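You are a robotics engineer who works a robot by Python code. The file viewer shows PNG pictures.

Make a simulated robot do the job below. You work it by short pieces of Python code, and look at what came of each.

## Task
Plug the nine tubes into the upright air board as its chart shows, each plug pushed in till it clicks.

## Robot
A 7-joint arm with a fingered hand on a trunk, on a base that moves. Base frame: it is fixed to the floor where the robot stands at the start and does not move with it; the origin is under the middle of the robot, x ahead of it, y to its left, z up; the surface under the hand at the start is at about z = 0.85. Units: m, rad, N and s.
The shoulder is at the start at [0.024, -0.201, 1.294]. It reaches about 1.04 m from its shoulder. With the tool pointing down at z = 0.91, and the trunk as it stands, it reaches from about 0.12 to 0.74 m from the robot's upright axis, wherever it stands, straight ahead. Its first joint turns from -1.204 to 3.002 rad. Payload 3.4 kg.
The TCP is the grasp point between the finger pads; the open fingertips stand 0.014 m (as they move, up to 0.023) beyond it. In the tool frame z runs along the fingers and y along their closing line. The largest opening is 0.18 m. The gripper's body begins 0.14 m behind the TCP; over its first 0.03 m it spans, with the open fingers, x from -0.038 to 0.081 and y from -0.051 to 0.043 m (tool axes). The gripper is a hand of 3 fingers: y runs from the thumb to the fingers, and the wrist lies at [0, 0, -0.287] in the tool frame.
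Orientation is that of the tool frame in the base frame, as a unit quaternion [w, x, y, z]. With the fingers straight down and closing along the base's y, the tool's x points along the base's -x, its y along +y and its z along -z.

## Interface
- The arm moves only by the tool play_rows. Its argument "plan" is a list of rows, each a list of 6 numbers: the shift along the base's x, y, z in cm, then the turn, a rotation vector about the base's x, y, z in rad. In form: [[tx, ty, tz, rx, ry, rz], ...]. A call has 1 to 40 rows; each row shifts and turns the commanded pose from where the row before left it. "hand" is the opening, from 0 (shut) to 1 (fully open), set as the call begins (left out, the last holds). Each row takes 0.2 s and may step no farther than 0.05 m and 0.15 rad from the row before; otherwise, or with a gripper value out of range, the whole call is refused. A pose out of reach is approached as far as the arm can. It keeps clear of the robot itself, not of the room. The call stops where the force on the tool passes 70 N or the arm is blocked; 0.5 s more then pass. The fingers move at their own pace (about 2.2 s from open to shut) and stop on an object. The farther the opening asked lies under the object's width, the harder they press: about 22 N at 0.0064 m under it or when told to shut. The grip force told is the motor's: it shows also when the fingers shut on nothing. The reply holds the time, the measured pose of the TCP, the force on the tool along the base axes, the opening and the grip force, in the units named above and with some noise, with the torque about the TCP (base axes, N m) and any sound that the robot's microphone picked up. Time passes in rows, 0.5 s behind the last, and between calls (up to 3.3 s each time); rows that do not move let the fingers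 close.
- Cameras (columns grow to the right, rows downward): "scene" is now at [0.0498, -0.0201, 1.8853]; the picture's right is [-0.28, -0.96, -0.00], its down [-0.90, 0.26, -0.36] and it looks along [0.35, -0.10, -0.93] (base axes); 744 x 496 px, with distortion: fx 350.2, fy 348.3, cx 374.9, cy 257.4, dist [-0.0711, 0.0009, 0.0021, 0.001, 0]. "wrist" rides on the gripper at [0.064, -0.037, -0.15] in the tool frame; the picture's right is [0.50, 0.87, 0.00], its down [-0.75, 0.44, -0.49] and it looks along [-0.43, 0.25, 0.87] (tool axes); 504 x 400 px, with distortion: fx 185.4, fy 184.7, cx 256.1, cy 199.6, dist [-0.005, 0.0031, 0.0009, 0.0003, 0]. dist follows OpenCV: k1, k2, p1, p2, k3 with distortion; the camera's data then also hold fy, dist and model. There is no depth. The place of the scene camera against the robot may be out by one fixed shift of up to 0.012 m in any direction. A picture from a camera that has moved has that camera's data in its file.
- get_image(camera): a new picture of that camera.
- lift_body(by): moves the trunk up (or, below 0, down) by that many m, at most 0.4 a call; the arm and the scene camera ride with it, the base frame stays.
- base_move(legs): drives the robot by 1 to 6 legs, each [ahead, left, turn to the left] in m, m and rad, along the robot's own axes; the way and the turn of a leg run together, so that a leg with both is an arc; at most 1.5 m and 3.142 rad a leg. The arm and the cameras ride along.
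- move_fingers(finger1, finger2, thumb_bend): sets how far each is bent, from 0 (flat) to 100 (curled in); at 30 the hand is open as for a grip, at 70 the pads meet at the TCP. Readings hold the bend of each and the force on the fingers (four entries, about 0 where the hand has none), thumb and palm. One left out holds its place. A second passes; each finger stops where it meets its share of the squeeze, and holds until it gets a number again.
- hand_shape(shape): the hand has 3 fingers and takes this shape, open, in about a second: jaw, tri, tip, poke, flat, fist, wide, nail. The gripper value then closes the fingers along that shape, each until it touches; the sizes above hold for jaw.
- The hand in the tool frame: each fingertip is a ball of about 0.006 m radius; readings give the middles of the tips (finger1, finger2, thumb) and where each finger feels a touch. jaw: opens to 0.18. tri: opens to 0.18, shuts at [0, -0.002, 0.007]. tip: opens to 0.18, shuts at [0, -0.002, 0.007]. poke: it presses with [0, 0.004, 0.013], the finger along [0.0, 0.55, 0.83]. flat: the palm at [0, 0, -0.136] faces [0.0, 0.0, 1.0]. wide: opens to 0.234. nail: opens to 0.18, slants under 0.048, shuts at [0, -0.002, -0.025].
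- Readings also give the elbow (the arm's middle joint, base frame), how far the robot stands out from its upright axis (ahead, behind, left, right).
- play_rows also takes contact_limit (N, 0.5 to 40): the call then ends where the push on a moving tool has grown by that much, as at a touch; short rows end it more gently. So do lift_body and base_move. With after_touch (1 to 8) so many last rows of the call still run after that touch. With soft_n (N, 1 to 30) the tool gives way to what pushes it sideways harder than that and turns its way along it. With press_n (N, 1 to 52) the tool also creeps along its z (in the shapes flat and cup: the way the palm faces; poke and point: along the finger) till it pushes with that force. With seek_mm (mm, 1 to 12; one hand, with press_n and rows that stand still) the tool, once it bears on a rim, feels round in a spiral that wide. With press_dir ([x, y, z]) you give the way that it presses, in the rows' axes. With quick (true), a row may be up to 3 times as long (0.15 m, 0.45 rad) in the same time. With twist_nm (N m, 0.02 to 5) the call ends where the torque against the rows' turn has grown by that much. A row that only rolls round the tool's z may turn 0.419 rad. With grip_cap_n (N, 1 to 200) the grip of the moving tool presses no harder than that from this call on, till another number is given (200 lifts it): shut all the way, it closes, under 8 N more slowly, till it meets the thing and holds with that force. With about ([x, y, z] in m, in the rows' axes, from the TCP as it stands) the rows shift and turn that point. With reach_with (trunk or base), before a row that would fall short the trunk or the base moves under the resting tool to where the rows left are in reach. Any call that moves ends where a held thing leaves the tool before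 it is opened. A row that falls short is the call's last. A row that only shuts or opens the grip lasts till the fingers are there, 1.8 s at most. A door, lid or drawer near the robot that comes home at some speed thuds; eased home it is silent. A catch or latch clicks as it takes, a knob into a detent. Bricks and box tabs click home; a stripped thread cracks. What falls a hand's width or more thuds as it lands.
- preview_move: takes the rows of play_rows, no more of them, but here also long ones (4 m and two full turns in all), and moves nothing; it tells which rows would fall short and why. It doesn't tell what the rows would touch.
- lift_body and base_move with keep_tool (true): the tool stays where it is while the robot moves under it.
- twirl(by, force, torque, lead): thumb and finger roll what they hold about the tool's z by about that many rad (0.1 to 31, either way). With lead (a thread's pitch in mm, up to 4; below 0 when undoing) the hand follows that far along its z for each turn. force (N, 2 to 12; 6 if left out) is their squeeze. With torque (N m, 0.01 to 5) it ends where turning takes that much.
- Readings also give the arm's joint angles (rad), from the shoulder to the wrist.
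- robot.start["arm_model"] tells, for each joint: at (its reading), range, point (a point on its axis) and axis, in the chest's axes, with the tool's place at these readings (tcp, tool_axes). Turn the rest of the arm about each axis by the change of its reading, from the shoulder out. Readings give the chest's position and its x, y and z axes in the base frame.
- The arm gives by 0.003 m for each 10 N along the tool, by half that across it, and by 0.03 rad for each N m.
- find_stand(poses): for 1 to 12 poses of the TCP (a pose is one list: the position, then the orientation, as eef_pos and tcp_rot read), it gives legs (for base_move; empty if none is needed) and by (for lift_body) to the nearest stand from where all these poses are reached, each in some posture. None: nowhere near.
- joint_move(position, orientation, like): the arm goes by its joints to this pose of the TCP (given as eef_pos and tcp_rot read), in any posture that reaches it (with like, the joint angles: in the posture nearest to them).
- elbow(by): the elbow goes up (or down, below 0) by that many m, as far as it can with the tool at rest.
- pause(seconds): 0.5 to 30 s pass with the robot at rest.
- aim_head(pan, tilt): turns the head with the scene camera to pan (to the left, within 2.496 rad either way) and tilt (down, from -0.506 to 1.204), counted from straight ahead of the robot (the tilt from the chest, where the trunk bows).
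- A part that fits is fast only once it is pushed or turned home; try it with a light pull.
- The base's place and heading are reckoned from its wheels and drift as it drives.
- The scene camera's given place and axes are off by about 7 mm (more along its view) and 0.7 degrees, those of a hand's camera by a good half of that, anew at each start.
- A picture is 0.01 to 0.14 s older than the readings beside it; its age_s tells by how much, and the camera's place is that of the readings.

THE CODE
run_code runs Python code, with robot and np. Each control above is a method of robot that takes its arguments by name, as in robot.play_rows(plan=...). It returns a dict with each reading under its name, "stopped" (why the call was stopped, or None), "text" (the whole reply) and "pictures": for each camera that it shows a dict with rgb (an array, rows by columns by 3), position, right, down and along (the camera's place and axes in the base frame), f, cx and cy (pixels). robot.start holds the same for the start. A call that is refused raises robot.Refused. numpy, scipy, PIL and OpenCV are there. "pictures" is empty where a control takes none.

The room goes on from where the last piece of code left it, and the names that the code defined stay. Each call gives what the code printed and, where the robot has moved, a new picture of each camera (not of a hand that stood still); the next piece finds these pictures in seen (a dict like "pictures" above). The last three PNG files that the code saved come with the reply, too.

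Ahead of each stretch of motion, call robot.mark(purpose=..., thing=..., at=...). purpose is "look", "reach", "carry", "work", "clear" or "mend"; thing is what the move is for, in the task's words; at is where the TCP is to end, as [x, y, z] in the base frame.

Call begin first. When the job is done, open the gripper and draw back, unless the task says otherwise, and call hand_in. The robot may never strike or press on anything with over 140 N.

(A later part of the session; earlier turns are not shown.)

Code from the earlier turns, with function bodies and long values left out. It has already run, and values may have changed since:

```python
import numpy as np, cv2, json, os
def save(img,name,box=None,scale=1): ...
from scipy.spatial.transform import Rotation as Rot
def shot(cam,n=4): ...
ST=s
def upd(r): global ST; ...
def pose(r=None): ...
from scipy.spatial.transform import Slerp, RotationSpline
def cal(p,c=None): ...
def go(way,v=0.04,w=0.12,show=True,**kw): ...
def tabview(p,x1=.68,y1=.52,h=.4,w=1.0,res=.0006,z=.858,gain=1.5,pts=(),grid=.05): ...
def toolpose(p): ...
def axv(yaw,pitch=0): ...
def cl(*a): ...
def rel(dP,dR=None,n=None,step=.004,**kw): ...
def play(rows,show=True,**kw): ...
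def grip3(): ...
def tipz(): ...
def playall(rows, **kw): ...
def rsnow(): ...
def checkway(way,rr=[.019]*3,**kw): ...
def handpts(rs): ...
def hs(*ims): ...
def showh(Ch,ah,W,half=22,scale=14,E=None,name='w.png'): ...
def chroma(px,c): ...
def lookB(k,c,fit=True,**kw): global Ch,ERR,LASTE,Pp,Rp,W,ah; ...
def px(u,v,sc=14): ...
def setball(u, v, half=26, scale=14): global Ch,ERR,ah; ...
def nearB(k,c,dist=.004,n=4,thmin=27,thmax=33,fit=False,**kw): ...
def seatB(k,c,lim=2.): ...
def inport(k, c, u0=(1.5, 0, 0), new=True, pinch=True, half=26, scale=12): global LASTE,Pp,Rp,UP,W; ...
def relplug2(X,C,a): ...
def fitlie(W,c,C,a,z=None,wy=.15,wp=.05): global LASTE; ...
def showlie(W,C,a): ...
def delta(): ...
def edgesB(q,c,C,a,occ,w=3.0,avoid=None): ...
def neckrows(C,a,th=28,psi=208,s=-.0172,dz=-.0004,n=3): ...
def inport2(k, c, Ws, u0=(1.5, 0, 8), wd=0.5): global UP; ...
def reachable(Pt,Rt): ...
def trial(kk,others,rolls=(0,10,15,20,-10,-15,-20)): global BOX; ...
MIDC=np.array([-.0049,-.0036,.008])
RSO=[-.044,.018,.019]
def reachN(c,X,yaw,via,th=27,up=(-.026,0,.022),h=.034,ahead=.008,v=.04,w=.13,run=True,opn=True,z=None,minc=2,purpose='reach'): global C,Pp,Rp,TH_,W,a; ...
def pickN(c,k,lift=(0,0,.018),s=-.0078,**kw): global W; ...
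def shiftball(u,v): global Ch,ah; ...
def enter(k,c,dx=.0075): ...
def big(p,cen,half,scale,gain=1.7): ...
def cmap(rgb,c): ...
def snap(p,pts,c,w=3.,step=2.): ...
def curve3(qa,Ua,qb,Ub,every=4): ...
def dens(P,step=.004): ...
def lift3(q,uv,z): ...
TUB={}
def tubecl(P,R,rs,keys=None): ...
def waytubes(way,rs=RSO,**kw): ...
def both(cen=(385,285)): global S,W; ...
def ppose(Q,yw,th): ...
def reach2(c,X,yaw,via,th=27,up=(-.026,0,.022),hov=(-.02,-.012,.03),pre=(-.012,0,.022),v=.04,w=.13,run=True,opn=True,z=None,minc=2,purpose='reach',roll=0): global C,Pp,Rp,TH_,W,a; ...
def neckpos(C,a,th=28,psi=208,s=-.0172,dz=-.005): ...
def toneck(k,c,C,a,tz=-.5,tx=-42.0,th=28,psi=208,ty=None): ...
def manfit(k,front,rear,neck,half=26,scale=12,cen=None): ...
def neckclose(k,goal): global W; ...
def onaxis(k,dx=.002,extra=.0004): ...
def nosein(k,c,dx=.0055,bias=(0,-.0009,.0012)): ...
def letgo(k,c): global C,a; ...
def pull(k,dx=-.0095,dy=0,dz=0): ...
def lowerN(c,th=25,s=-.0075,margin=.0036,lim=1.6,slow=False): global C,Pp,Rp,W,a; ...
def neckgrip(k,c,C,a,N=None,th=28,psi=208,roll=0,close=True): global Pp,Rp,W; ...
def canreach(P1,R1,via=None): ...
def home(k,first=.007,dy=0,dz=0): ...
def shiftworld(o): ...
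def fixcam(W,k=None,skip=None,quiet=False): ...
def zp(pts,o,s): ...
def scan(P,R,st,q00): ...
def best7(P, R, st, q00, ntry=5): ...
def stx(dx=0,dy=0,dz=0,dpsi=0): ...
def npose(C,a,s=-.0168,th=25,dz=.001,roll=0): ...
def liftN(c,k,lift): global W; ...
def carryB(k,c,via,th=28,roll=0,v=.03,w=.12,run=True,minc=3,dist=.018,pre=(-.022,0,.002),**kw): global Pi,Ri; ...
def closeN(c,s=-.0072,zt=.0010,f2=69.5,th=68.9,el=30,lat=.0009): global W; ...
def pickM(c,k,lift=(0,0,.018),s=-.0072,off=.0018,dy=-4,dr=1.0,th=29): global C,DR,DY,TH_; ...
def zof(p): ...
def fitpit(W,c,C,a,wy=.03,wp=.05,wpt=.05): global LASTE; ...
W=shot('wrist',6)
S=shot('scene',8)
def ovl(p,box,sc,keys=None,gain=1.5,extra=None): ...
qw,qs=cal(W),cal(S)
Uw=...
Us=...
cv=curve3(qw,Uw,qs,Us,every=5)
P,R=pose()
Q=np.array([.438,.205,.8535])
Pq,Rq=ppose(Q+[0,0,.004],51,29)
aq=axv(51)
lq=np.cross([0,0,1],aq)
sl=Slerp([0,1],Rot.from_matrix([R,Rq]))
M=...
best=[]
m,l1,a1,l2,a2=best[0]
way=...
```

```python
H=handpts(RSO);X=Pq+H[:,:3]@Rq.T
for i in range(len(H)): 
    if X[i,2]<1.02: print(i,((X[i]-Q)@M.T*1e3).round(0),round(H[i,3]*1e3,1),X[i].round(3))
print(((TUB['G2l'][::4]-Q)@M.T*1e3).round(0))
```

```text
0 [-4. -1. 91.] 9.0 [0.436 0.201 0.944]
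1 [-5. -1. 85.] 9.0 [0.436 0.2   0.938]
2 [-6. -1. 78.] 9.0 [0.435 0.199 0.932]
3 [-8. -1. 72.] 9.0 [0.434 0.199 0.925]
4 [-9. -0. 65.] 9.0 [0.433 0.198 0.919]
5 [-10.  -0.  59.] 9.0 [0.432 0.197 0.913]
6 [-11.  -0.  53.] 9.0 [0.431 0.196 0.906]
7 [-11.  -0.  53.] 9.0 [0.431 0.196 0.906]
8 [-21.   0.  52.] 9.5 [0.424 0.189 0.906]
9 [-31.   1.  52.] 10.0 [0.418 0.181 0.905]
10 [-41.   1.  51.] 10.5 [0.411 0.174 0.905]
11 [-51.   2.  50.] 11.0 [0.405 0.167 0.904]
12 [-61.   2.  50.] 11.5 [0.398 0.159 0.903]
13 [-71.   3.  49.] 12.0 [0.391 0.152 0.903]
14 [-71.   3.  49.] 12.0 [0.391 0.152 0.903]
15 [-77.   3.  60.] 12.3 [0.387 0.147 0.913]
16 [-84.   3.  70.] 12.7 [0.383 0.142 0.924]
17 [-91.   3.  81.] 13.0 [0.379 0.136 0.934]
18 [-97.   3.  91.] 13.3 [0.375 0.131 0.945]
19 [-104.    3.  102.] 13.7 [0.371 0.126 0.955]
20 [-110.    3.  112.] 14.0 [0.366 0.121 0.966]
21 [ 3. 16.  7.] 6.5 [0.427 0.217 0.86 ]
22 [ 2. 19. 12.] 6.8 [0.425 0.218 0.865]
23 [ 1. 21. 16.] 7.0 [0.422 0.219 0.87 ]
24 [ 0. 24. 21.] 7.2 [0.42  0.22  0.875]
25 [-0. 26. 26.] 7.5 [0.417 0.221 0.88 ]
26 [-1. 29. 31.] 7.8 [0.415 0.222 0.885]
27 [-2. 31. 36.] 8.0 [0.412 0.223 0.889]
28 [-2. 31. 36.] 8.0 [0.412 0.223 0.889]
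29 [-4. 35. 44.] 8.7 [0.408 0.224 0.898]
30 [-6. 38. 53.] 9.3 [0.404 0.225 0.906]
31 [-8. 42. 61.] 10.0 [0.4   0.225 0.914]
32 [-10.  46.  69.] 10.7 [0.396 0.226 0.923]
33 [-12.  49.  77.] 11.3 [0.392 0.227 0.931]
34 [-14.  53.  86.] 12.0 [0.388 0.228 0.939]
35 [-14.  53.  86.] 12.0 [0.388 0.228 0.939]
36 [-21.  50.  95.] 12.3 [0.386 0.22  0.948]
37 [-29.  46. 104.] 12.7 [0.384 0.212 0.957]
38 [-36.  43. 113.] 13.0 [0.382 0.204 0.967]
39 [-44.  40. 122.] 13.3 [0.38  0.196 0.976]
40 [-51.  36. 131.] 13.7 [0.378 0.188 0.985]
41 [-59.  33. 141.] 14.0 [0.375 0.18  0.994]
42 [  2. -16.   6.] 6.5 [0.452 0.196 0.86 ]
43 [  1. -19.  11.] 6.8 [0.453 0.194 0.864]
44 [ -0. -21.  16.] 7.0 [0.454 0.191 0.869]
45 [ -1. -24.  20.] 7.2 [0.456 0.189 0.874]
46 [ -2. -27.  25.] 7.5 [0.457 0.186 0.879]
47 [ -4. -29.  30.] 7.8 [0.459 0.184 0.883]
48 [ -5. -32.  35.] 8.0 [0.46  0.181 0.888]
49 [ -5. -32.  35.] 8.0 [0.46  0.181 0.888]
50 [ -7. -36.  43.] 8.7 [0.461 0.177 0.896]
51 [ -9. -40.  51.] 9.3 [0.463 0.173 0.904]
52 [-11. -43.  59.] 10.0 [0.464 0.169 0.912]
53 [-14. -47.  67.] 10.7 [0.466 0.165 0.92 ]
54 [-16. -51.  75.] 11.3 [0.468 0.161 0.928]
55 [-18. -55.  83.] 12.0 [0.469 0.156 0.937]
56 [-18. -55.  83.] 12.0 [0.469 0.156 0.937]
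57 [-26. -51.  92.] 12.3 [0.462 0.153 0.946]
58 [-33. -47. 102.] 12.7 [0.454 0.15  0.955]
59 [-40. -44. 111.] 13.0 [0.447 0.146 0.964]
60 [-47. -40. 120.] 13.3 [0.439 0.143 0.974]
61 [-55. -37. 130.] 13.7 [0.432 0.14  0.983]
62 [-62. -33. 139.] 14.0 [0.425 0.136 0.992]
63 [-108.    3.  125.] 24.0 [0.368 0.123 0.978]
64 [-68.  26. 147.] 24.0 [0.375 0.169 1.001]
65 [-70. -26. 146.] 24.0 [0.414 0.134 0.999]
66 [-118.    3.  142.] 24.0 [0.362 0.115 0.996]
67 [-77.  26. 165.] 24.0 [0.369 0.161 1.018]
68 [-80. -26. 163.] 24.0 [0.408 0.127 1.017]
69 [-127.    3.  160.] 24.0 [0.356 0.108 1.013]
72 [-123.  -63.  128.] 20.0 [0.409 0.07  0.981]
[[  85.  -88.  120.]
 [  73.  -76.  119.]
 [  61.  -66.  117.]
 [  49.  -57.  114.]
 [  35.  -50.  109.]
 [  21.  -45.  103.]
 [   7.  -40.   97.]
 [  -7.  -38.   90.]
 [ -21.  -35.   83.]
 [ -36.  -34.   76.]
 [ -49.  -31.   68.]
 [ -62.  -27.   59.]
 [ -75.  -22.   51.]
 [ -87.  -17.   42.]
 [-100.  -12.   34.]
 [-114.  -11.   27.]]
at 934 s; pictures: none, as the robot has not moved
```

```python
pts=[((.380,.197),-55),((.390,.1885),-20),((.402,.1875),5),((.415,.191),20),((.429,.198),33),((.442,.207),42),((.454,.218),46),((.466,.231),50)]
res=[]
for Qp,dr_ in pts:
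    for sk in (-45,-30,-15,0,15,30,45):
        for th in (0,15,29,42):
            yw=dr_+sk;P_,R_=ppose([Qp[0],Qp[1],.857],yw,th);a_=axv(yw)
            bm=None
            for back in (0,.5,1.):
                ms={}
                for h in (0,.012,.025,.04,.06,.08,.11):
                    for k_,v in tubecl(P_-back*h*a_+[0,0,h],R_,RSO,keys=['G2l','LBl','LGl','G2r']).items(): ms[k_]=min(ms.get(k_,99),v[0])
                m=min(ms['G2l'],ms['LGl'],ms['G2r'],ms['LBl']+6)
                if bm is None or m>bm[0]: bm=(m,Qp,sk,yw,th,back,ms)
            res.append(bm)
for Qp,_ in pts:
    rr=sorted([r for r in res if r[1]==Qp],key=lambda r:-r[0])[:3]
    for r in rr: print(r)
```

```text
(22.2, (0.38, 0.197), -15, -70, 15, 0, {'G2r': 82.8, 'G2l': 30.8, 'LGl': 66.9, 'LBl': 16.2})
(21.8, (0.38, 0.197), -15, -70, 29, 0, {'G2r': 87.0, 'G2l': 49.6, 'LGl': 81.7, 'LBl': 15.8})
(20.4, (0.38, 0.197), -15, -70, 42, 0, {'G2r': 87.5, 'G2l': 54.9, 'LGl': 93.1, 'LBl': 14.4})
(30.6, (0.39, 0.1885), -30, -50, 15, 0, {'G2r': 62.5, 'G2l': 35.1, 'LGl': 66.7, 'LBl': 24.6})
(29.9, (0.39, 0.1885), -45, -65, 29, 0, {'G2r': 75.9, 'G2l': 40.6, 'LGl': 73.2, 'LBl': 23.9})
(28.2, (0.39, 0.1885), -30, -50, 29, 0, {'G2r': 69.0, 'G2l': 43.9, 'LGl': 84.8, 'LBl': 22.2})
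(25.2, (0.402, 0.1875), -45, -40, 29, 0, {'G2r': 62.7, 'G2l': 32.9, 'LGl': 73.0, 'LBl': 19.2})
(23.5, (0.402, 0.1875), -45, -40, 15, 0, {'G2r': 57.3, 'G2l': 23.5, 'LGl': 60.0, 'LBl': 27.6})
(22.2, (0.402, 0.1875), -30, -25, 29, 0, {'G2r': 56.8, 'G2l': 23.9, 'LGl': 68.1, 'LBl': 16.2})
(18.4, (0.415, 0.191), -45, -25, 29, 0, {'G2r': 61.5, 'G2l': 20.1, 'LGl': 61.2, 'LBl': 12.4})
(15.5, (0.415, 0.191), -30, -10, 42, 0, {'G2r': 56.0, 'G2l': 17.4, 'LGl': 58.8, 'LBl': 9.5})
(14.0, (0.415, 0.191), -45, -25, 42, 0, {'G2r': 62.8, 'G2l': 27.3, 'LGl': 65.1, 'LBl': 8.0})
(8.8, (0.429, 0.198), -45, -12, 29, 0, {'G2r': 69.5, 'G2l': 8.8, 'LGl': 44.9, 'LBl': 5.0})
(8.3, (0.429, 0.198), -45, -12, 42, 0, {'G2r': 65.0, 'G2l': 17.2, 'LGl': 56.5, 'LBl': 2.3})
(4.9, (0.429, 0.198), -30, 3, 42, 0, {'G2r': 61.9, 'G2l': 4.9, 'LGl': 42.9, 'LBl': 5.3})
(1.5999999999999996, (0.442, 0.207), -45, -3, 42, 0, {'G2r': 73.1, 'G2l': 9.5, 'LGl': 45.8, 'LBl': -4.4})
(0.1, (0.442, 0.207), -45, -3, 29, 0, {'G2r': 81.7, 'G2l': 0.1, 'LGl': 34.8, 'LBl': -2.9})
(-4.5, (0.442, 0.207), -30, 12, 42, 0, {'G2r': 72.0, 'G2l': -4.5, 'LGl': 29.7, 'LBl': 0.2})
(-2.5, (0.454, 0.218), -45, 1, 42, 0, {'G2r': 84.8, 'G2l': 6.4, 'LGl': 43.1, 'LBl': -8.5})
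(-5.1, (0.454, 0.218), -45, 1, 29, 0, {'G2r': 95.0, 'G2l': -4.5, 'LGl': 37.6, 'LBl': -11.1})
(-6.2, (0.454, 0.218), 0, 46, 42, 0.5, {'G2r': 30.6, 'G2l': -6.2, 'LGl': 9.9, 'LBl': 5.1})
(-2.0999999999999996, (0.466, 0.231), -45, 5, 42, 1.0, {'G2r': 88.0, 'G2l': 2.4, 'LGl': 55.5, 'LBl': -8.1})
(-4.5, (0.466, 0.231), 0, 50, 42, 1.0, {'G2r': 27.9, 'G2l': -4.5, 'LGl': 6.8, 'LBl': -1.4})
(-5.3, (0.466, 0.231), 45, 95, 0, 0, {'G2r': 99, 'G2l': -5.3, 'LGl': -5.1, 'LBl': -9.4})
at 934 s; pictures: none, as the robot has not moved
```

```python
Q=np.array([.418,.192,.8535]);YW,TH=-8,36
Pq,Rq=ppose(Q+[0,0,.004],YW,TH);aq=axv(YW);lq=np.cross([0,0,1],aq);M=np.array([aq,lq,[0,0,1]])
P,R=pose();sl=Slerp([0,1],Rot.from_matrix([R,Rq]))
way=[(Pq+np.array((-.018,-.004,.14))@M,sl(.75).as_matrix()),(Pq+np.array((-.006,0,.06))@M,sl(.98).as_matrix()),(Pq+np.array([-.002,0,.022])@M,Rq)]
ok=checkway(way,RSO,v=.04,w=.12);waytubes(way,RSO,v=.04,w=.12)
if ok>5:
    robot.mark(purpose='reach',thing='blue tube that hangs from PUSHER',at=Pq.round(3).tolist())
    go(way,v=.04,w=.12,show=False);grip3();print(ST['joint angles'])
    W=shot('wrist',6);Pp,Rp=toolpose(W);f=np.array(ST['fingertips']);T=Pp+f@Rp.T
    save(hs(cv2.resize(np.clip(W['rgb']*1.6,0,255).astype(np.uint8),None,fx=1.5,fy=1.5),tabview(cal(W),x1=.468,y1=.242,h=.1,w=.1,res=.1/600,z=.8525,grid=.01,gain=2,pts=[Q,T[1],T[2]])),'w.png')
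```

```text
way: 9 rows, least clearance tPg 103.4 #27 at row 6 | every row is in reach
  tubes {'G2l': (16.6, 50, 8), 'LBl': (21.1, 26, 8)}
  F 0.0 0.1 0.0 tips [[-38.6, -21.9, -70.0], [-16.3, 8.3, 7.0], [0.1, -20.1, 6.7]] touch [None, None, None] ft [-0.3, 0.0, 0.5] t 936.1  []
[1.309, 0.241, -1.885, 1.951, 0.585, -1.588, -0.038]
at 936 s; pictures: scene, wrist, w.png
```

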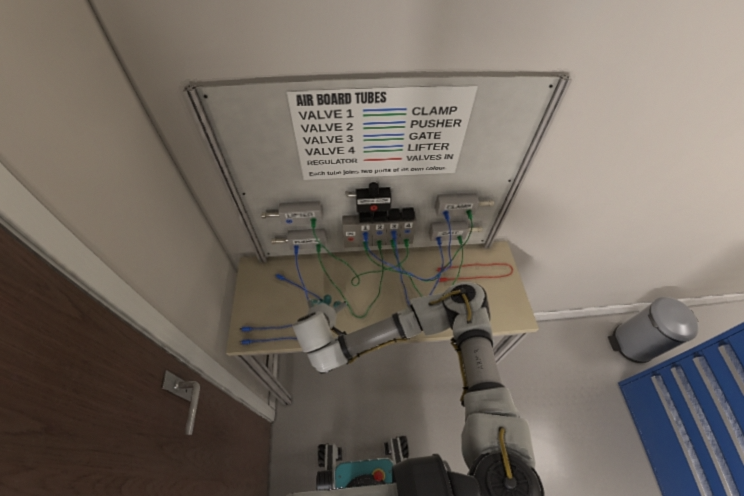

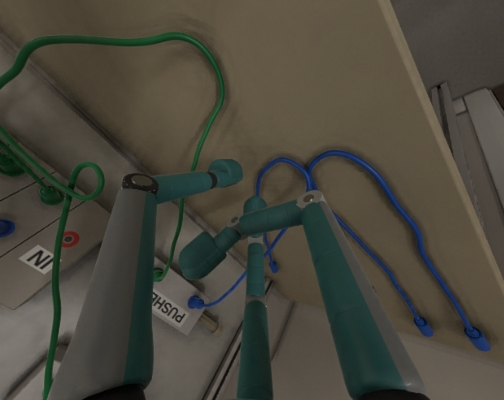

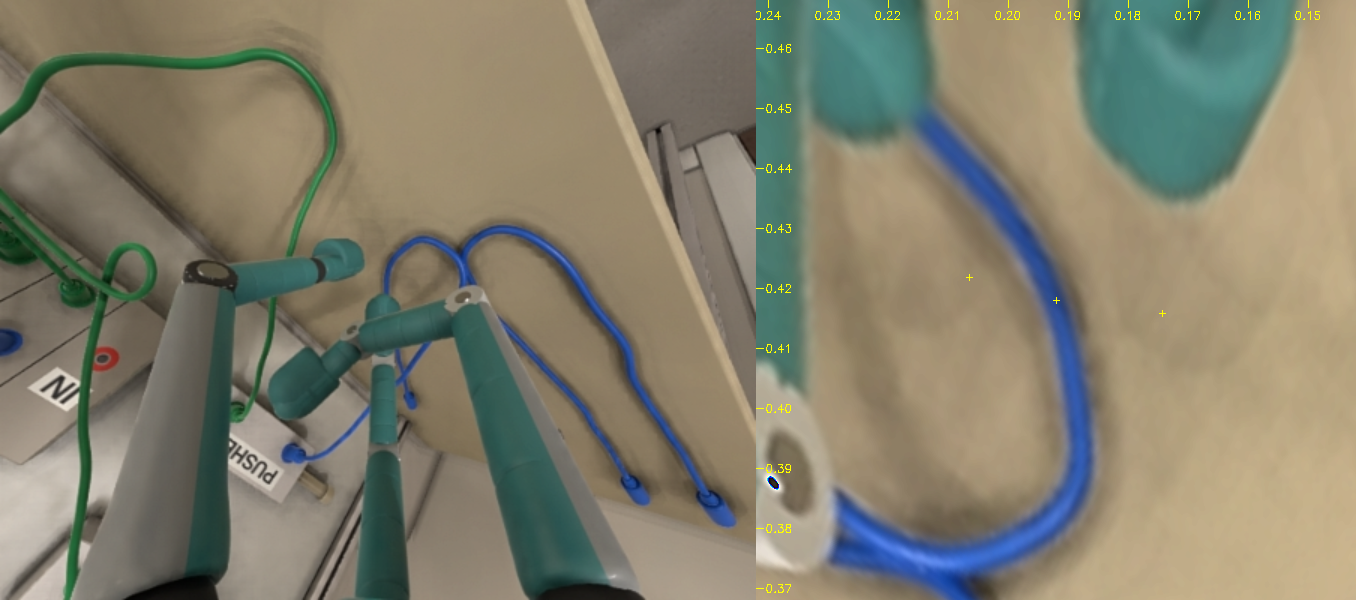

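```python
S_all=shot('scene',8)
Q=np.array([.4205,.193,.8535]);Pt,Rt=ppose(Q+[0,0,.006],YW,TH)
dP=Pt-Pp
play(rel(dP*[.7,.7,.45],n=1)+rel(dP*[.3,.3,.35],n=1)+rel(dP*[0,0,.2],n=1),show=False,grip_cap_n=40)
play(rel([0,0,-.0096],n=12),contact_limit=1.6,show=False);grip3();tipz()
W=shot('wrist',6);Pp,Rp=toolpose(W);f=np.array(ST['fingertips']);T=Pp+f@Rp.T;print(T.round(4),(Pp+Rp@MIDC).round(4))
save(hs(cv2.resize(np.clip(W['rgb']*1.6,0,255).astype(np.uint8),None,fx=1.5,fy=1.5),tabview(cal(W),x1=.468,y1=.242,h=.1,w=.1,res=.1/600,z=.8525,grid=.01,gain=2,pts=[Pp+Rp@MIDC,T[1],T[2]])),'w.png')
```

```text
F 0.1 2.4 0.2 tips [[-38.6, -21.9, -70.0], [-14.5, 8.8, 7.9], [0.0, -19.1, 8.2]] touch [None, [-12.6, 11.3, 16.1], None] ft [-1.5, -1.0, 2.9] t 939.8 stopped in row 11: the force on the tool changed by as much as was asked; the commanded pose now lies on the row's line, as far along as the tool got []
  tip heights (eef) [90.   6.2  5.8]
[[0.4041 0.1961 0.9406]
 [0.4234 0.2098 0.8567]
 [0.4191 0.1787 0.8564]] [0.419  0.1949 0.855 ]
at 940 s; pictures: scene, wrist, w.png
```

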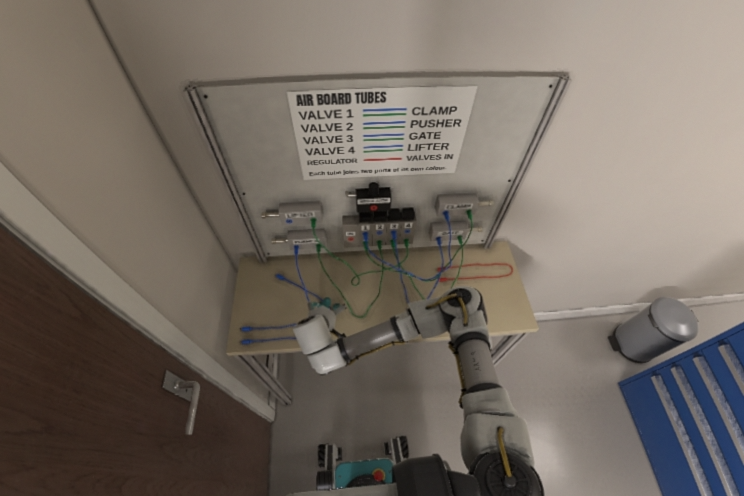

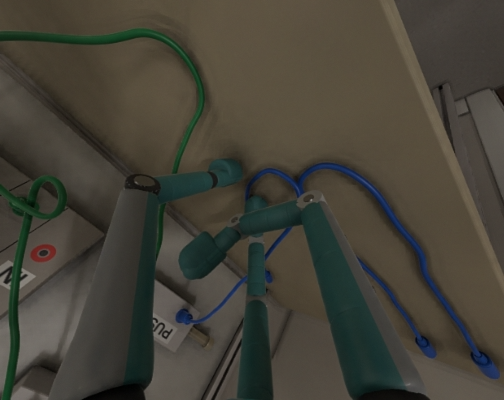

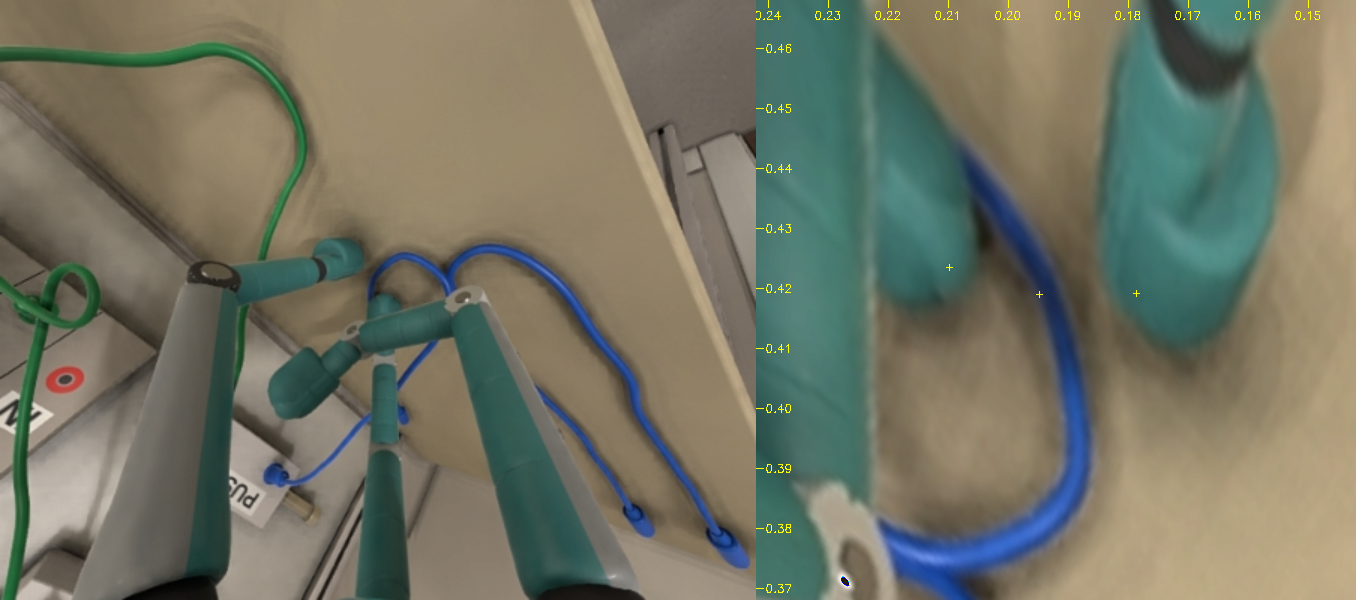

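```python
play(rel([0,-.001,.0025],n=1),show=False)
upd(robot.move_fingers(finger2=70.3,thumb_bend=70.3));grip3();tipz();print(ST['bend'])
robot.mark(purpose='carry',thing='blue tube of PUSHER: draw its plug out from under its own strand',at=[.395,.44,.87])
playall(rel([0,0,.003],n=1)+rel([-.002,-.001,.006],n=1)+rel([-.005,-.002,.008],n=1));grip3()
W=shot('wrist',6);save(cv2.resize(np.clip(W['rgb'][100:320,150:400]*1.8,0,255).astype(np.uint8),None,fx=4,fy=4,interpolation=cv2.INTER_CUBIC),'w.png')
```

```text
F 0.0 0.0 2.8 tips [[-38.6, -21.9, -70.0], [-4.7, 3.2, 6.0], [-0.2, -6.0, 7.3]] touch [None, None, [0.7, -4.5, 11.1]] ft [0.51, 0.06, 2.49] t 941.9  []
  tip heights (eef) [94.6  8.7  7.7]
[100.0, 70.0, 70.0]
  F 0.1 0.0 0.0 tips [[-38.6, -21.9, -70.0], [-5.6, 4.2, 8.2], [0.6, -6.6, 8.3]] touch [None, None, None] ft [-0.8, -0.3, -0.2] t 943.1 stopped in row 3: the held thing left the tool; the commanded pose is now the measured one []
at 943 s; pictures: scene, wrist, w.png
```

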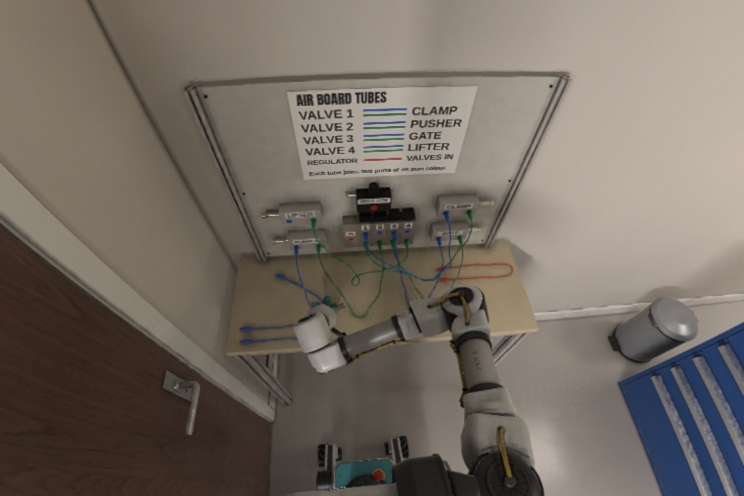

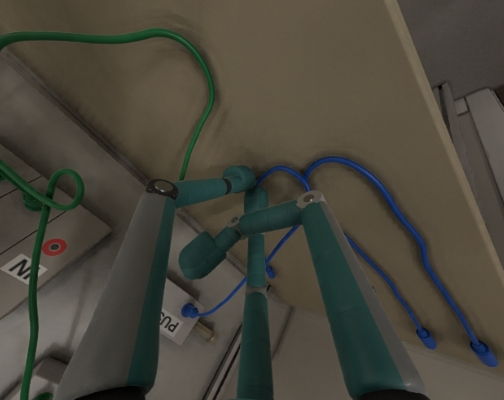

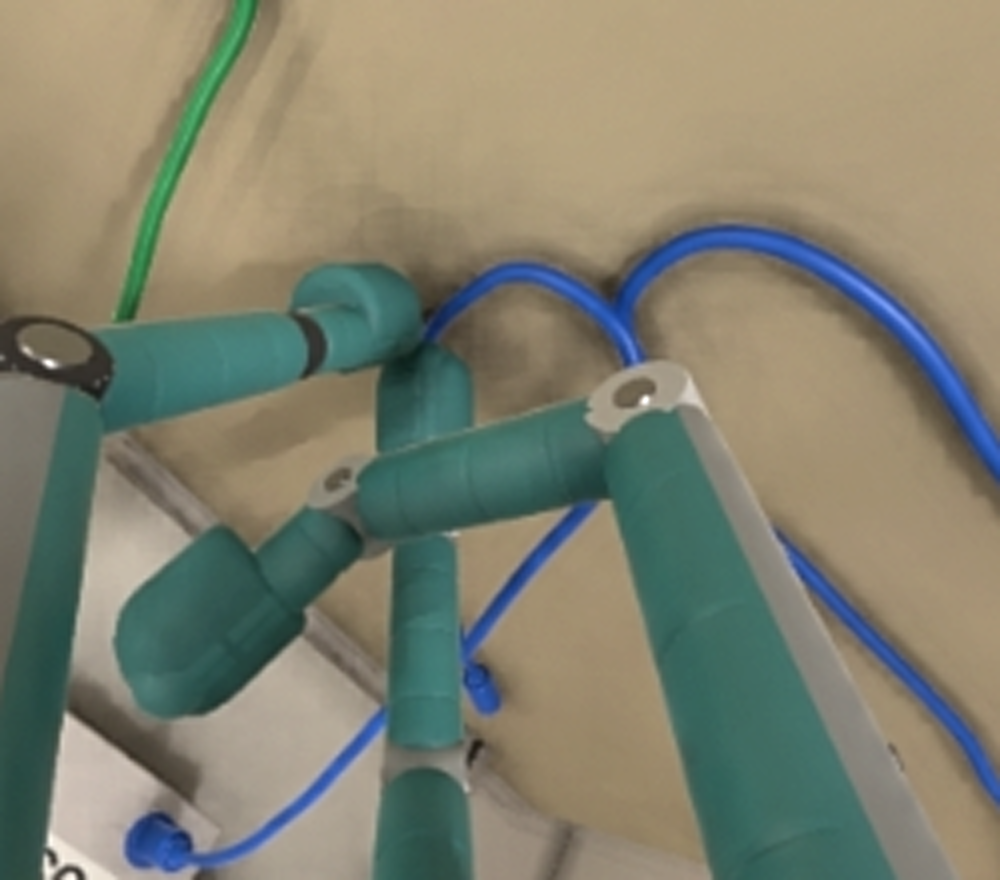

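```python
Pp,Rp=toolpose(W);print(Pp+Rp@MIDC, pose()[0])
S=shot('scene',8)
save(hs(tabview(cal(W),x1=.468,y1=.242,h=.1,w=.1,res=.1/600,z=.8525,grid=.01,gain=2,pts=[Pp+Rp@MIDC]),tabview(cal(S),x1=.60,y1=.40,h=.28,w=.28,res=.28/600,z=.8525,gain=1.6)),'w.png')
```

```text
[0.4197 0.1936 0.8655] [0.4091 0.1949 0.8675]
at 943 s; pictures: w.png
```

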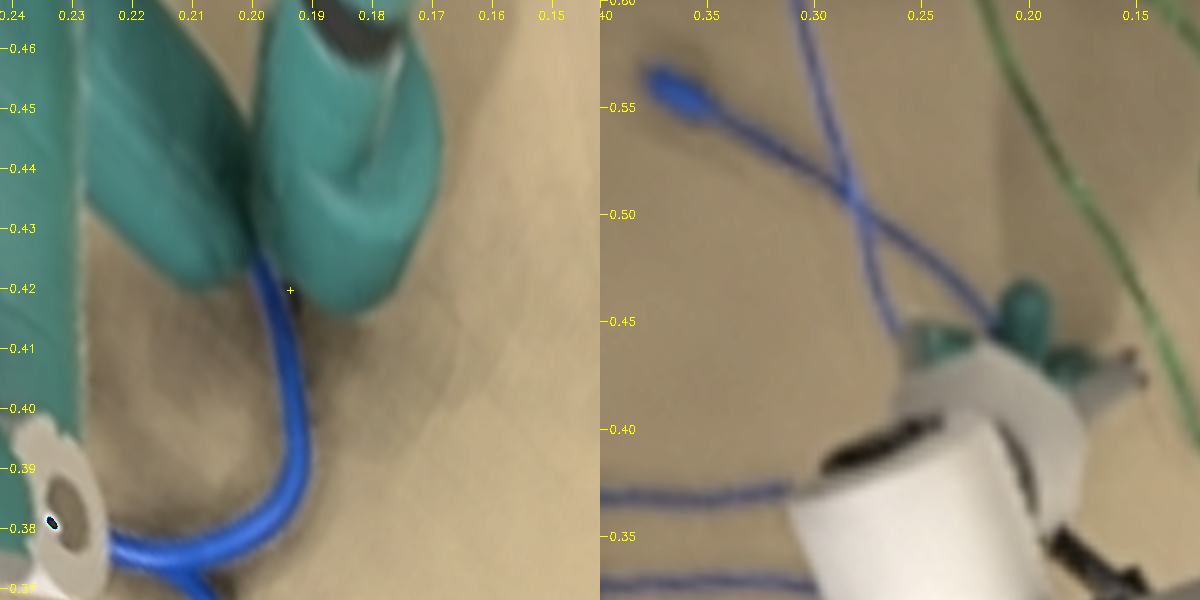

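```python
playall(rel([-.002,-.001,.004],n=1)+rel([-.008,-.003,.014],n=2));grip3()
W=shot('wrist',6);Pp,Rp=toolpose(W);S=shot('scene',8)
save(hs(cv2.resize(np.clip(W['rgb'][100:300,170:370]*1.8,0,255).astype(np.uint8),None,fx=3,fy=3,interpolation=cv2.INTER_CUBIC),tabview(cal(S),x1=.60,y1=.40,h=.28,w=.28,res=.28/600,z=.8525,gain=1.6)),'w.png')
```

```text
F 0.1 0.1 0.0 tips [[-38.6, -21.9, -70.0], [-5.6, 4.2, 8.2], [0.6, -6.6, 8.3]] touch [None, None, None] ft [0.2, -0.8, -1.2] t 944.2  []
at 944 s; pictures: scene, wrist, w.png
```

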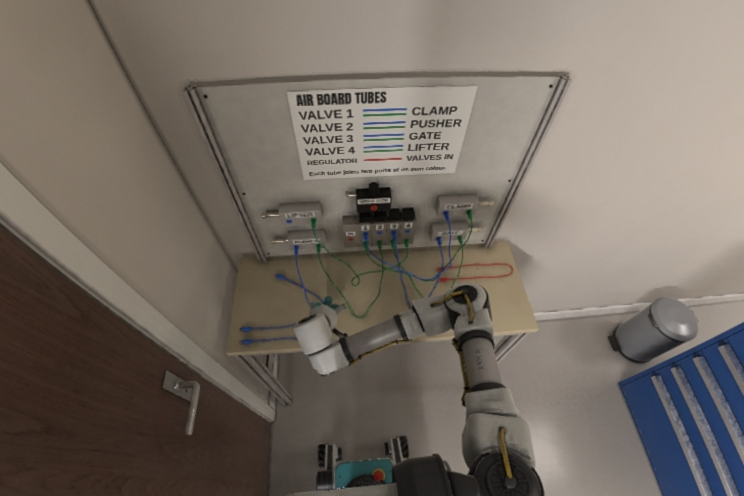

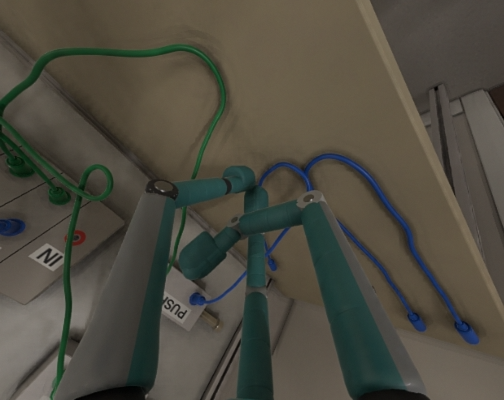

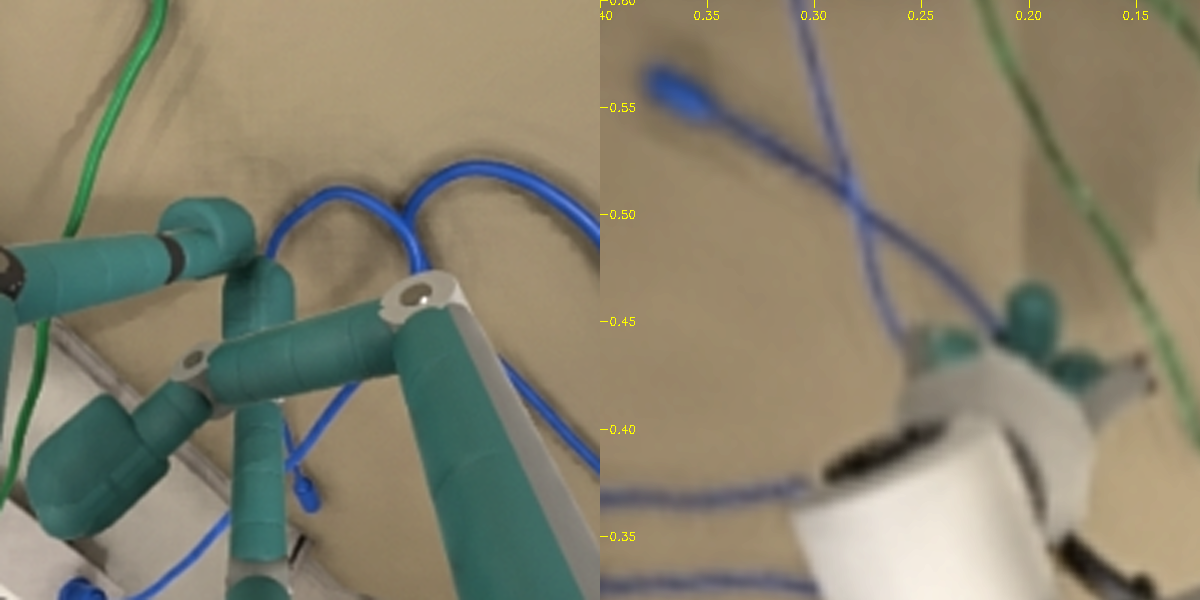

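```python
import linecache,re
ks=sorted([k_ for k_ in linecache.cache if k_.startswith('code')],key=lambda s:int(re.sub(r'\D','',s) or 0))
W=shot('wrist',6)
save(ovl(W,(180,130,340,320),5,keys=['LBl'],gain=1.8),'w.png')
print(TUB['LBl'][40:].round(4))
for yw in (10,20,30):
    for th in (29,38):
        P_,R_=ppose([.408,.241,.866],yw,th);print(yw,th,cl(P_,R_,RSO),{k_:v for k_,v in tubecl(P_,R_,RSO).items() if v[0]<40})
```

```text
[[0.4255 0.2516 0.8971]
 [0.4227 0.2503 0.8945]
 [0.4198 0.249  0.8919]
 [0.417  0.2477 0.8894]
 [0.4141 0.2463 0.8869]
 [0.4113 0.2448 0.8844]
 [0.4085 0.2433 0.882 ]
 [0.4058 0.2417 0.8797]
 [0.403  0.2401 0.8775]
 [0.4003 0.2383 0.8754]
 [0.3977 0.2364 0.8734]
 [0.3951 0.2343 0.8715]
 [0.3924 0.232  0.8696]
 [0.3899 0.2296 0.8678]
 [0.3873 0.2271 0.866 ]
 [0.3848 0.2245 0.8643]
 [0.3822 0.2217 0.8626]
 [0.3798 0.2189 0.861 ]
 [0.3773 0.2159 0.8595]
 [0.3748 0.2129 0.858 ]]
10 29 tPg 108.8 #0 {'G2l': (38.3, 54), 'LBl': (9.2, 22)}
10 38 tPg 121.9 #0 {'LBl': (9.1, 22)}
20 29 tPg 103.4 #55 {'G2l': (30.2, 55), 'LBl': (9.4, 22)}
20 38 tPg 114.8 #53 {'G2l': (35.5, 55), 'LBl': (9.1, 22)}
30 29 tPg 93.5 #55 {'G2l': (23.2, 55), 'LBl': (9.0, 22)}
30 38 tPg 105.6 #54 {'G2l': (26.8, 55), 'LBl': (8.8, 22)}
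at 944 s; pictures: w.png
```

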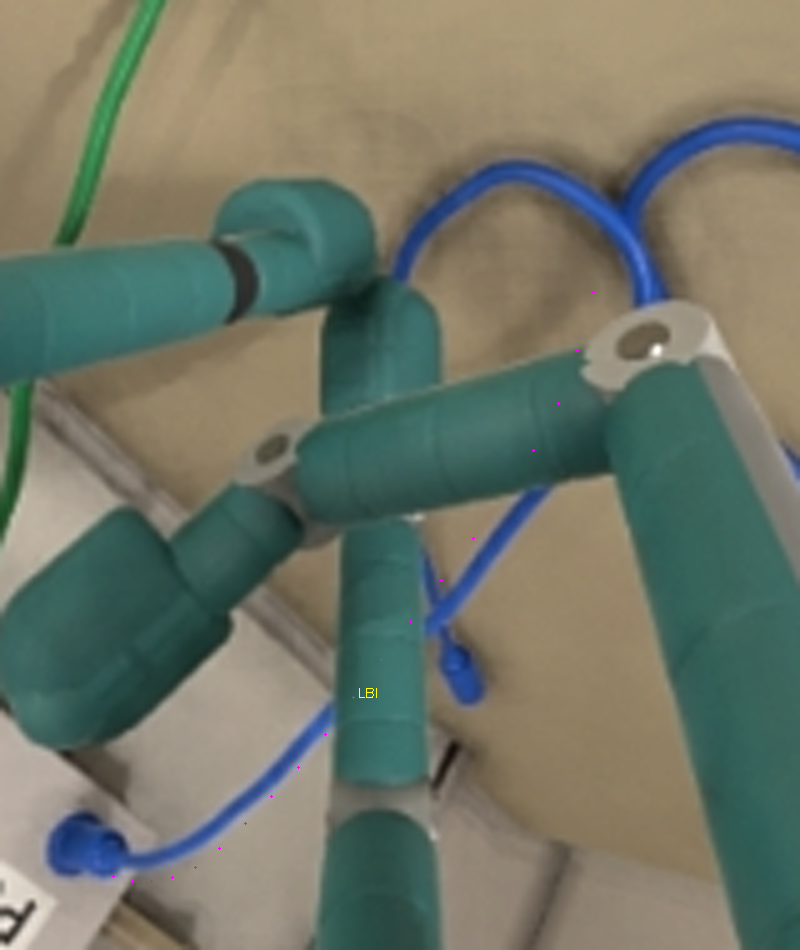

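```python
W1=W
robot.mark(purpose='reach',thing='raised part of the blue tube that hangs from PUSHER',at=ppose([.419,.249,.868],22,32)[0].round(3).tolist())
upd(robot.move_fingers(finger2=64.6,thumb_bend=64.0))
way=[ppose([.402,.205,.906],4,35),ppose([.400,.230,.912],16,33),ppose([.404,.243,.903],22,32)]
ok=checkway(way,RSO,v=.03,w=.13);waytubes(way,RSO,v=.03,w=.13)
if ok>5:
    go(way,v=.03,w=.13,show=False);grip3()
    W=shot('wrist',6);Pp,Rp=toolpose(W)
    save(ovl(W,(160,110,360,330),5,keys=['LBl'],gain=1.8),'w.png')
```

```text
way: 7 rows, least clearance tPg 104.3 #51 at row 6 | every row is in reach
  tubes {'G2l': (20.6, 48, 0), 'LBl': (16.2, 42, 6)}
  F 0.1 0.0 0.0 tips [[-38.6, -21.9, -70.0], [-16.9, 9.9, 6.9], [0.2, -19.6, 7.3]] touch [None, None, None] ft [0.5, 0.3, 0.4] t 947.0  []
at 947 s; pictures: scene, wrist, w.png
```

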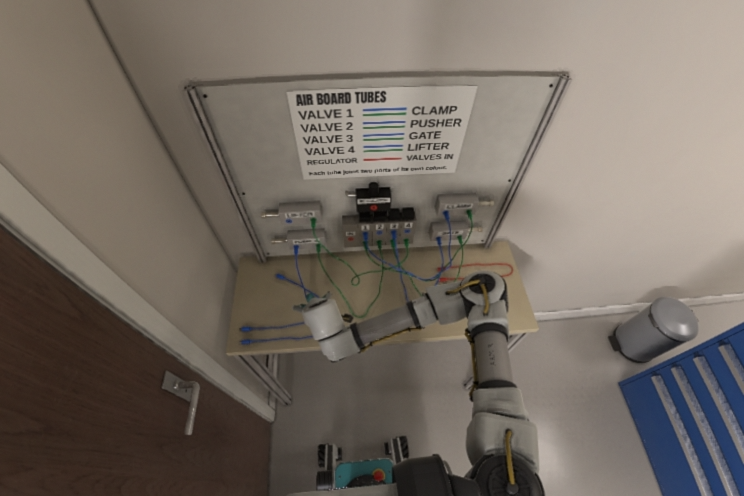

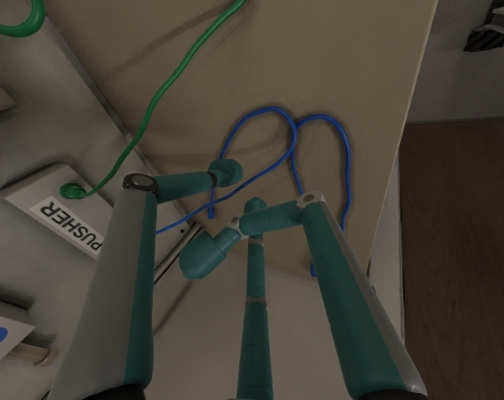

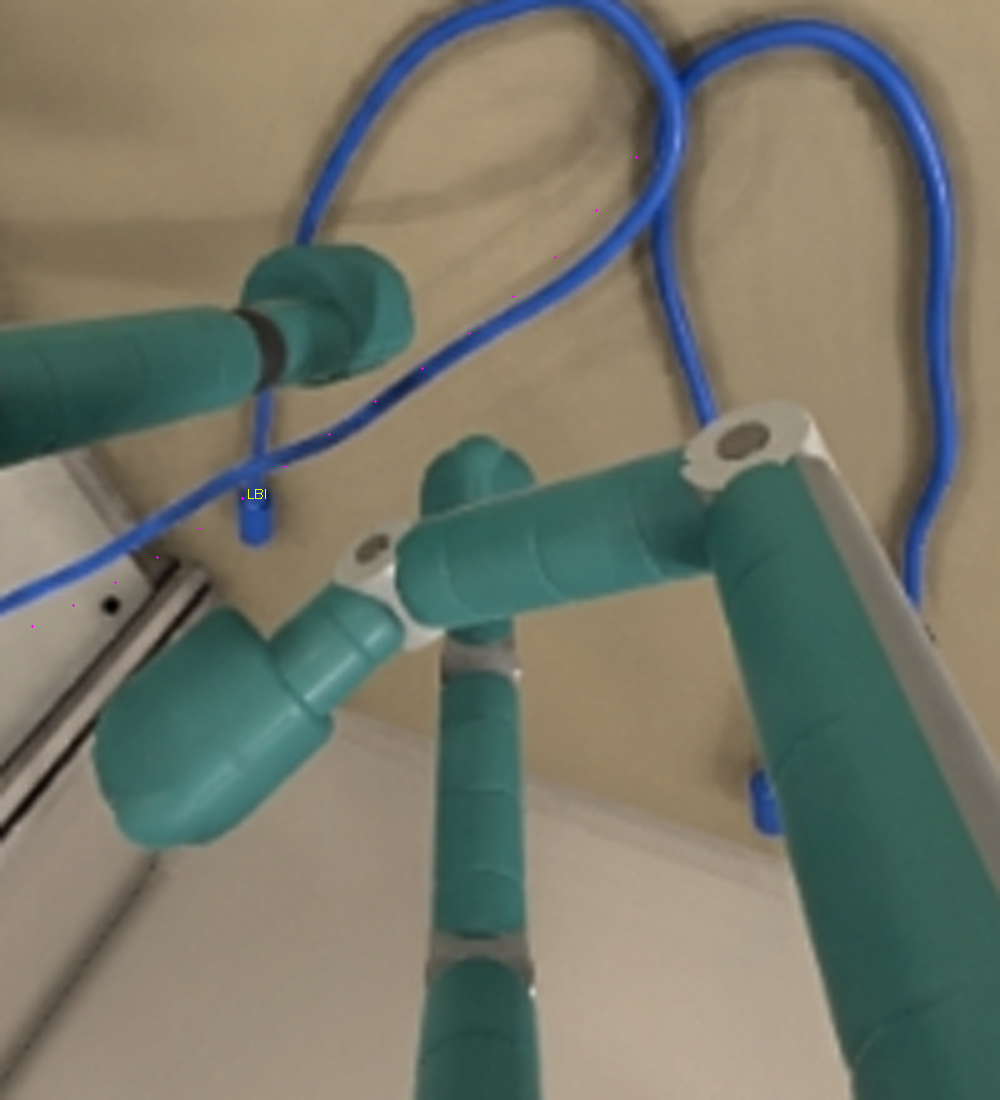

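```python
Uw2=snap(W,zp([(680,130),(650,210),(580,272),(480,335),(400,388),(330,436),(250,470),(150,525),(50,585)],(160,110),5),'b',w=2.,step=1.5)
qs_=cal(S_all) if False else qs
Us2=snap(S_all,zp([(357,270),(365,320),(385,375),(400,420)],(225,205),5),'b',w=1.5,step=1.)
Usl=np.r_[Us2,Us[:48]]
cv=curve3(cal(W),Uw2,qs,Usl,every=6);print(cv.round(1))
f=np.array(ST['fingertips']);print((Pp+f@Rp.T).round(4),(Pp+Rp@MIDC).round(4))
```

```text
[[294.5 135.4 358.9 198.6 894.1   0.   53.7]
 [292.3 144.3 374.4 221.6 862.3   0.   18.8]
 [289.8 152.8 374.9 226.1 869.6   0.    9.3]
 [282.5 158.1 382.3 230.9 871.1   0.    7.9]
 [275.5 164.2 388.6 235.3 875.3   0.    7.2]
 [268.1 169.4 396.2 239.7 878.2   0.    7. ]
 [260.3 173.9 403.8 242.9 882.2   0.    6. ]
 [252.6 178.6 411.6 246.3 886.5   0.    6.4]
 [245.2 183.6 419.5 250.2 891.    0.    6.3]
 [237.8 188.8 427.4 254.3 895.9   0.    5.7]
 [230.5 194.2 434.7 257.8 901.9   0.    5.6]
 [222.6 198.5 443.6 261.2 906.9   0.    4.5]
 [214.2 201.6 451.1 261.5 913.2   0.1   3.5]
 [206.  205.4 465.  267.8 915.6   0.    6.8]
 [198.3 210.  473.1 270.4 922.4   0.1   3.5]
 [190.6 214.7 479.4 271.9 930.2   0.    3.9]
 [182.9 219.3 488.3 275.1 936.8   0.    3.5]
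 [175.  223.7 498.6 278.9 943.1   0.    3.1]]
[[0.3973 0.2393 0.99  ]
 [0.402  0.2609 0.9069]
 [0.4135 0.2288 0.9057]] [0.4055 0.2434 0.9036]
at 947 s; pictures: none, as the robot has not moved
```

```python
Pt,Rt=ppose([.420,.2502,.874],22,32);dP=Pt-Pp
play(rel(dP*.25,n=1)+rel(dP*.5,n=1)+rel(dP*.25,n=1),show=False,grip_cap_n=40);grip3()
upd(robot.move_fingers(finger2=70.6,thumb_bend=70.6));grip3();print(ST['bend'])
W=shot('wrist',6);Pp,Rp=toolpose(W)
save(cv2.resize(np.clip(W['rgb'][90:290,150:370]*1.8,0,255).astype(np.uint8),None,fx=4,fy=4,interpolation=cv2.INTER_CUBIC),'w.png')
```

```text
F 0.0 0.0 0.1 tips [[-38.6, -21.9, -70.0], [-16.9, 9.9, 6.9], [0.2, -19.6, 7.3]] touch [None, None, None] ft [-0.3, -0.4, 0.4] t 948.2  []
  F 0.1 0.0 0.0 tips [[-38.6, -21.9, -70.0], [-5.6, 4.4, 8.1], [0.1, -6.4, 6.9]] touch [None, None, None] ft [0.13, -0.04, 0.07] t 949.1  []
[100.0, 70.0, 70.0]
at 949 s; pictures: scene, wrist, w.png
```

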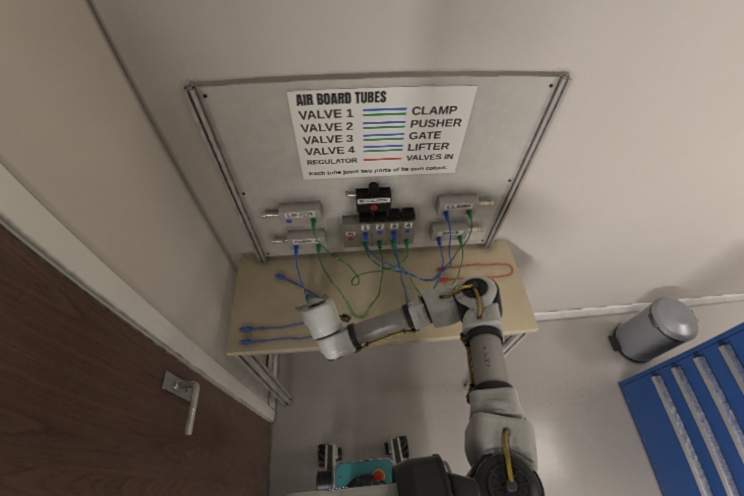

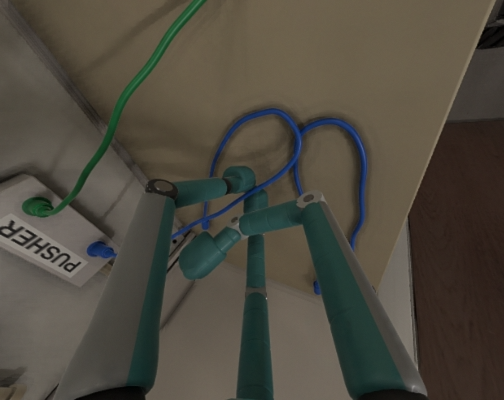

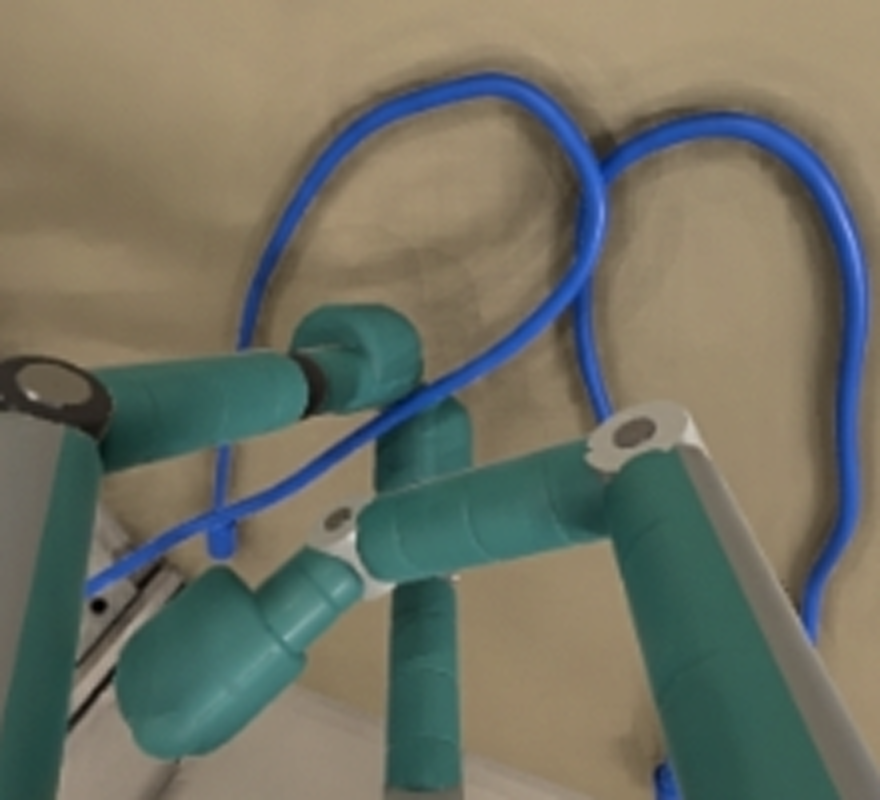

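```python
way=[ppose([.405,.238,.90],23,32),ppose([.368,.205,.945],27,32),ppose([.335,.178,.975],28,32)]
KEY=[k_ for k_ in TUB if k_!='LBl'];LBl_old=TUB.pop('LBl')
ok=checkway(way,rsnow(),v=.022,w=.13);waytubes(way,rsnow(),v=.022,w=.13)
if ok>5:
    robot.mark(purpose='carry',thing='blue tube of PUSHER: draw its plug out from under its own strand',at=way[-1][0].round(3).tolist())
    go(way,v=.022,w=.13,show=False);grip3();print(ST['joint angles']);both((305,295))
```

```text
way: 9 rows, least clearance tPg 98.9 #55 at row 0 | every row is in reach
  tubes {}
  F 0.0 0.0 0.1 tips [[-38.6, -21.9, -70.0], [-8.2, 4.9, 7.6], [-0.4, -7.4, 8.0]] touch [None, None, None] ft [2.6, 0.4, -1.1] t 951.3  []
[1.532, 0.559, -1.866, 2.402, 0.726, -1.33, -0.529]
origin 255 245 scale 8
at 951 s; pictures: scene, wrist, w.png
```

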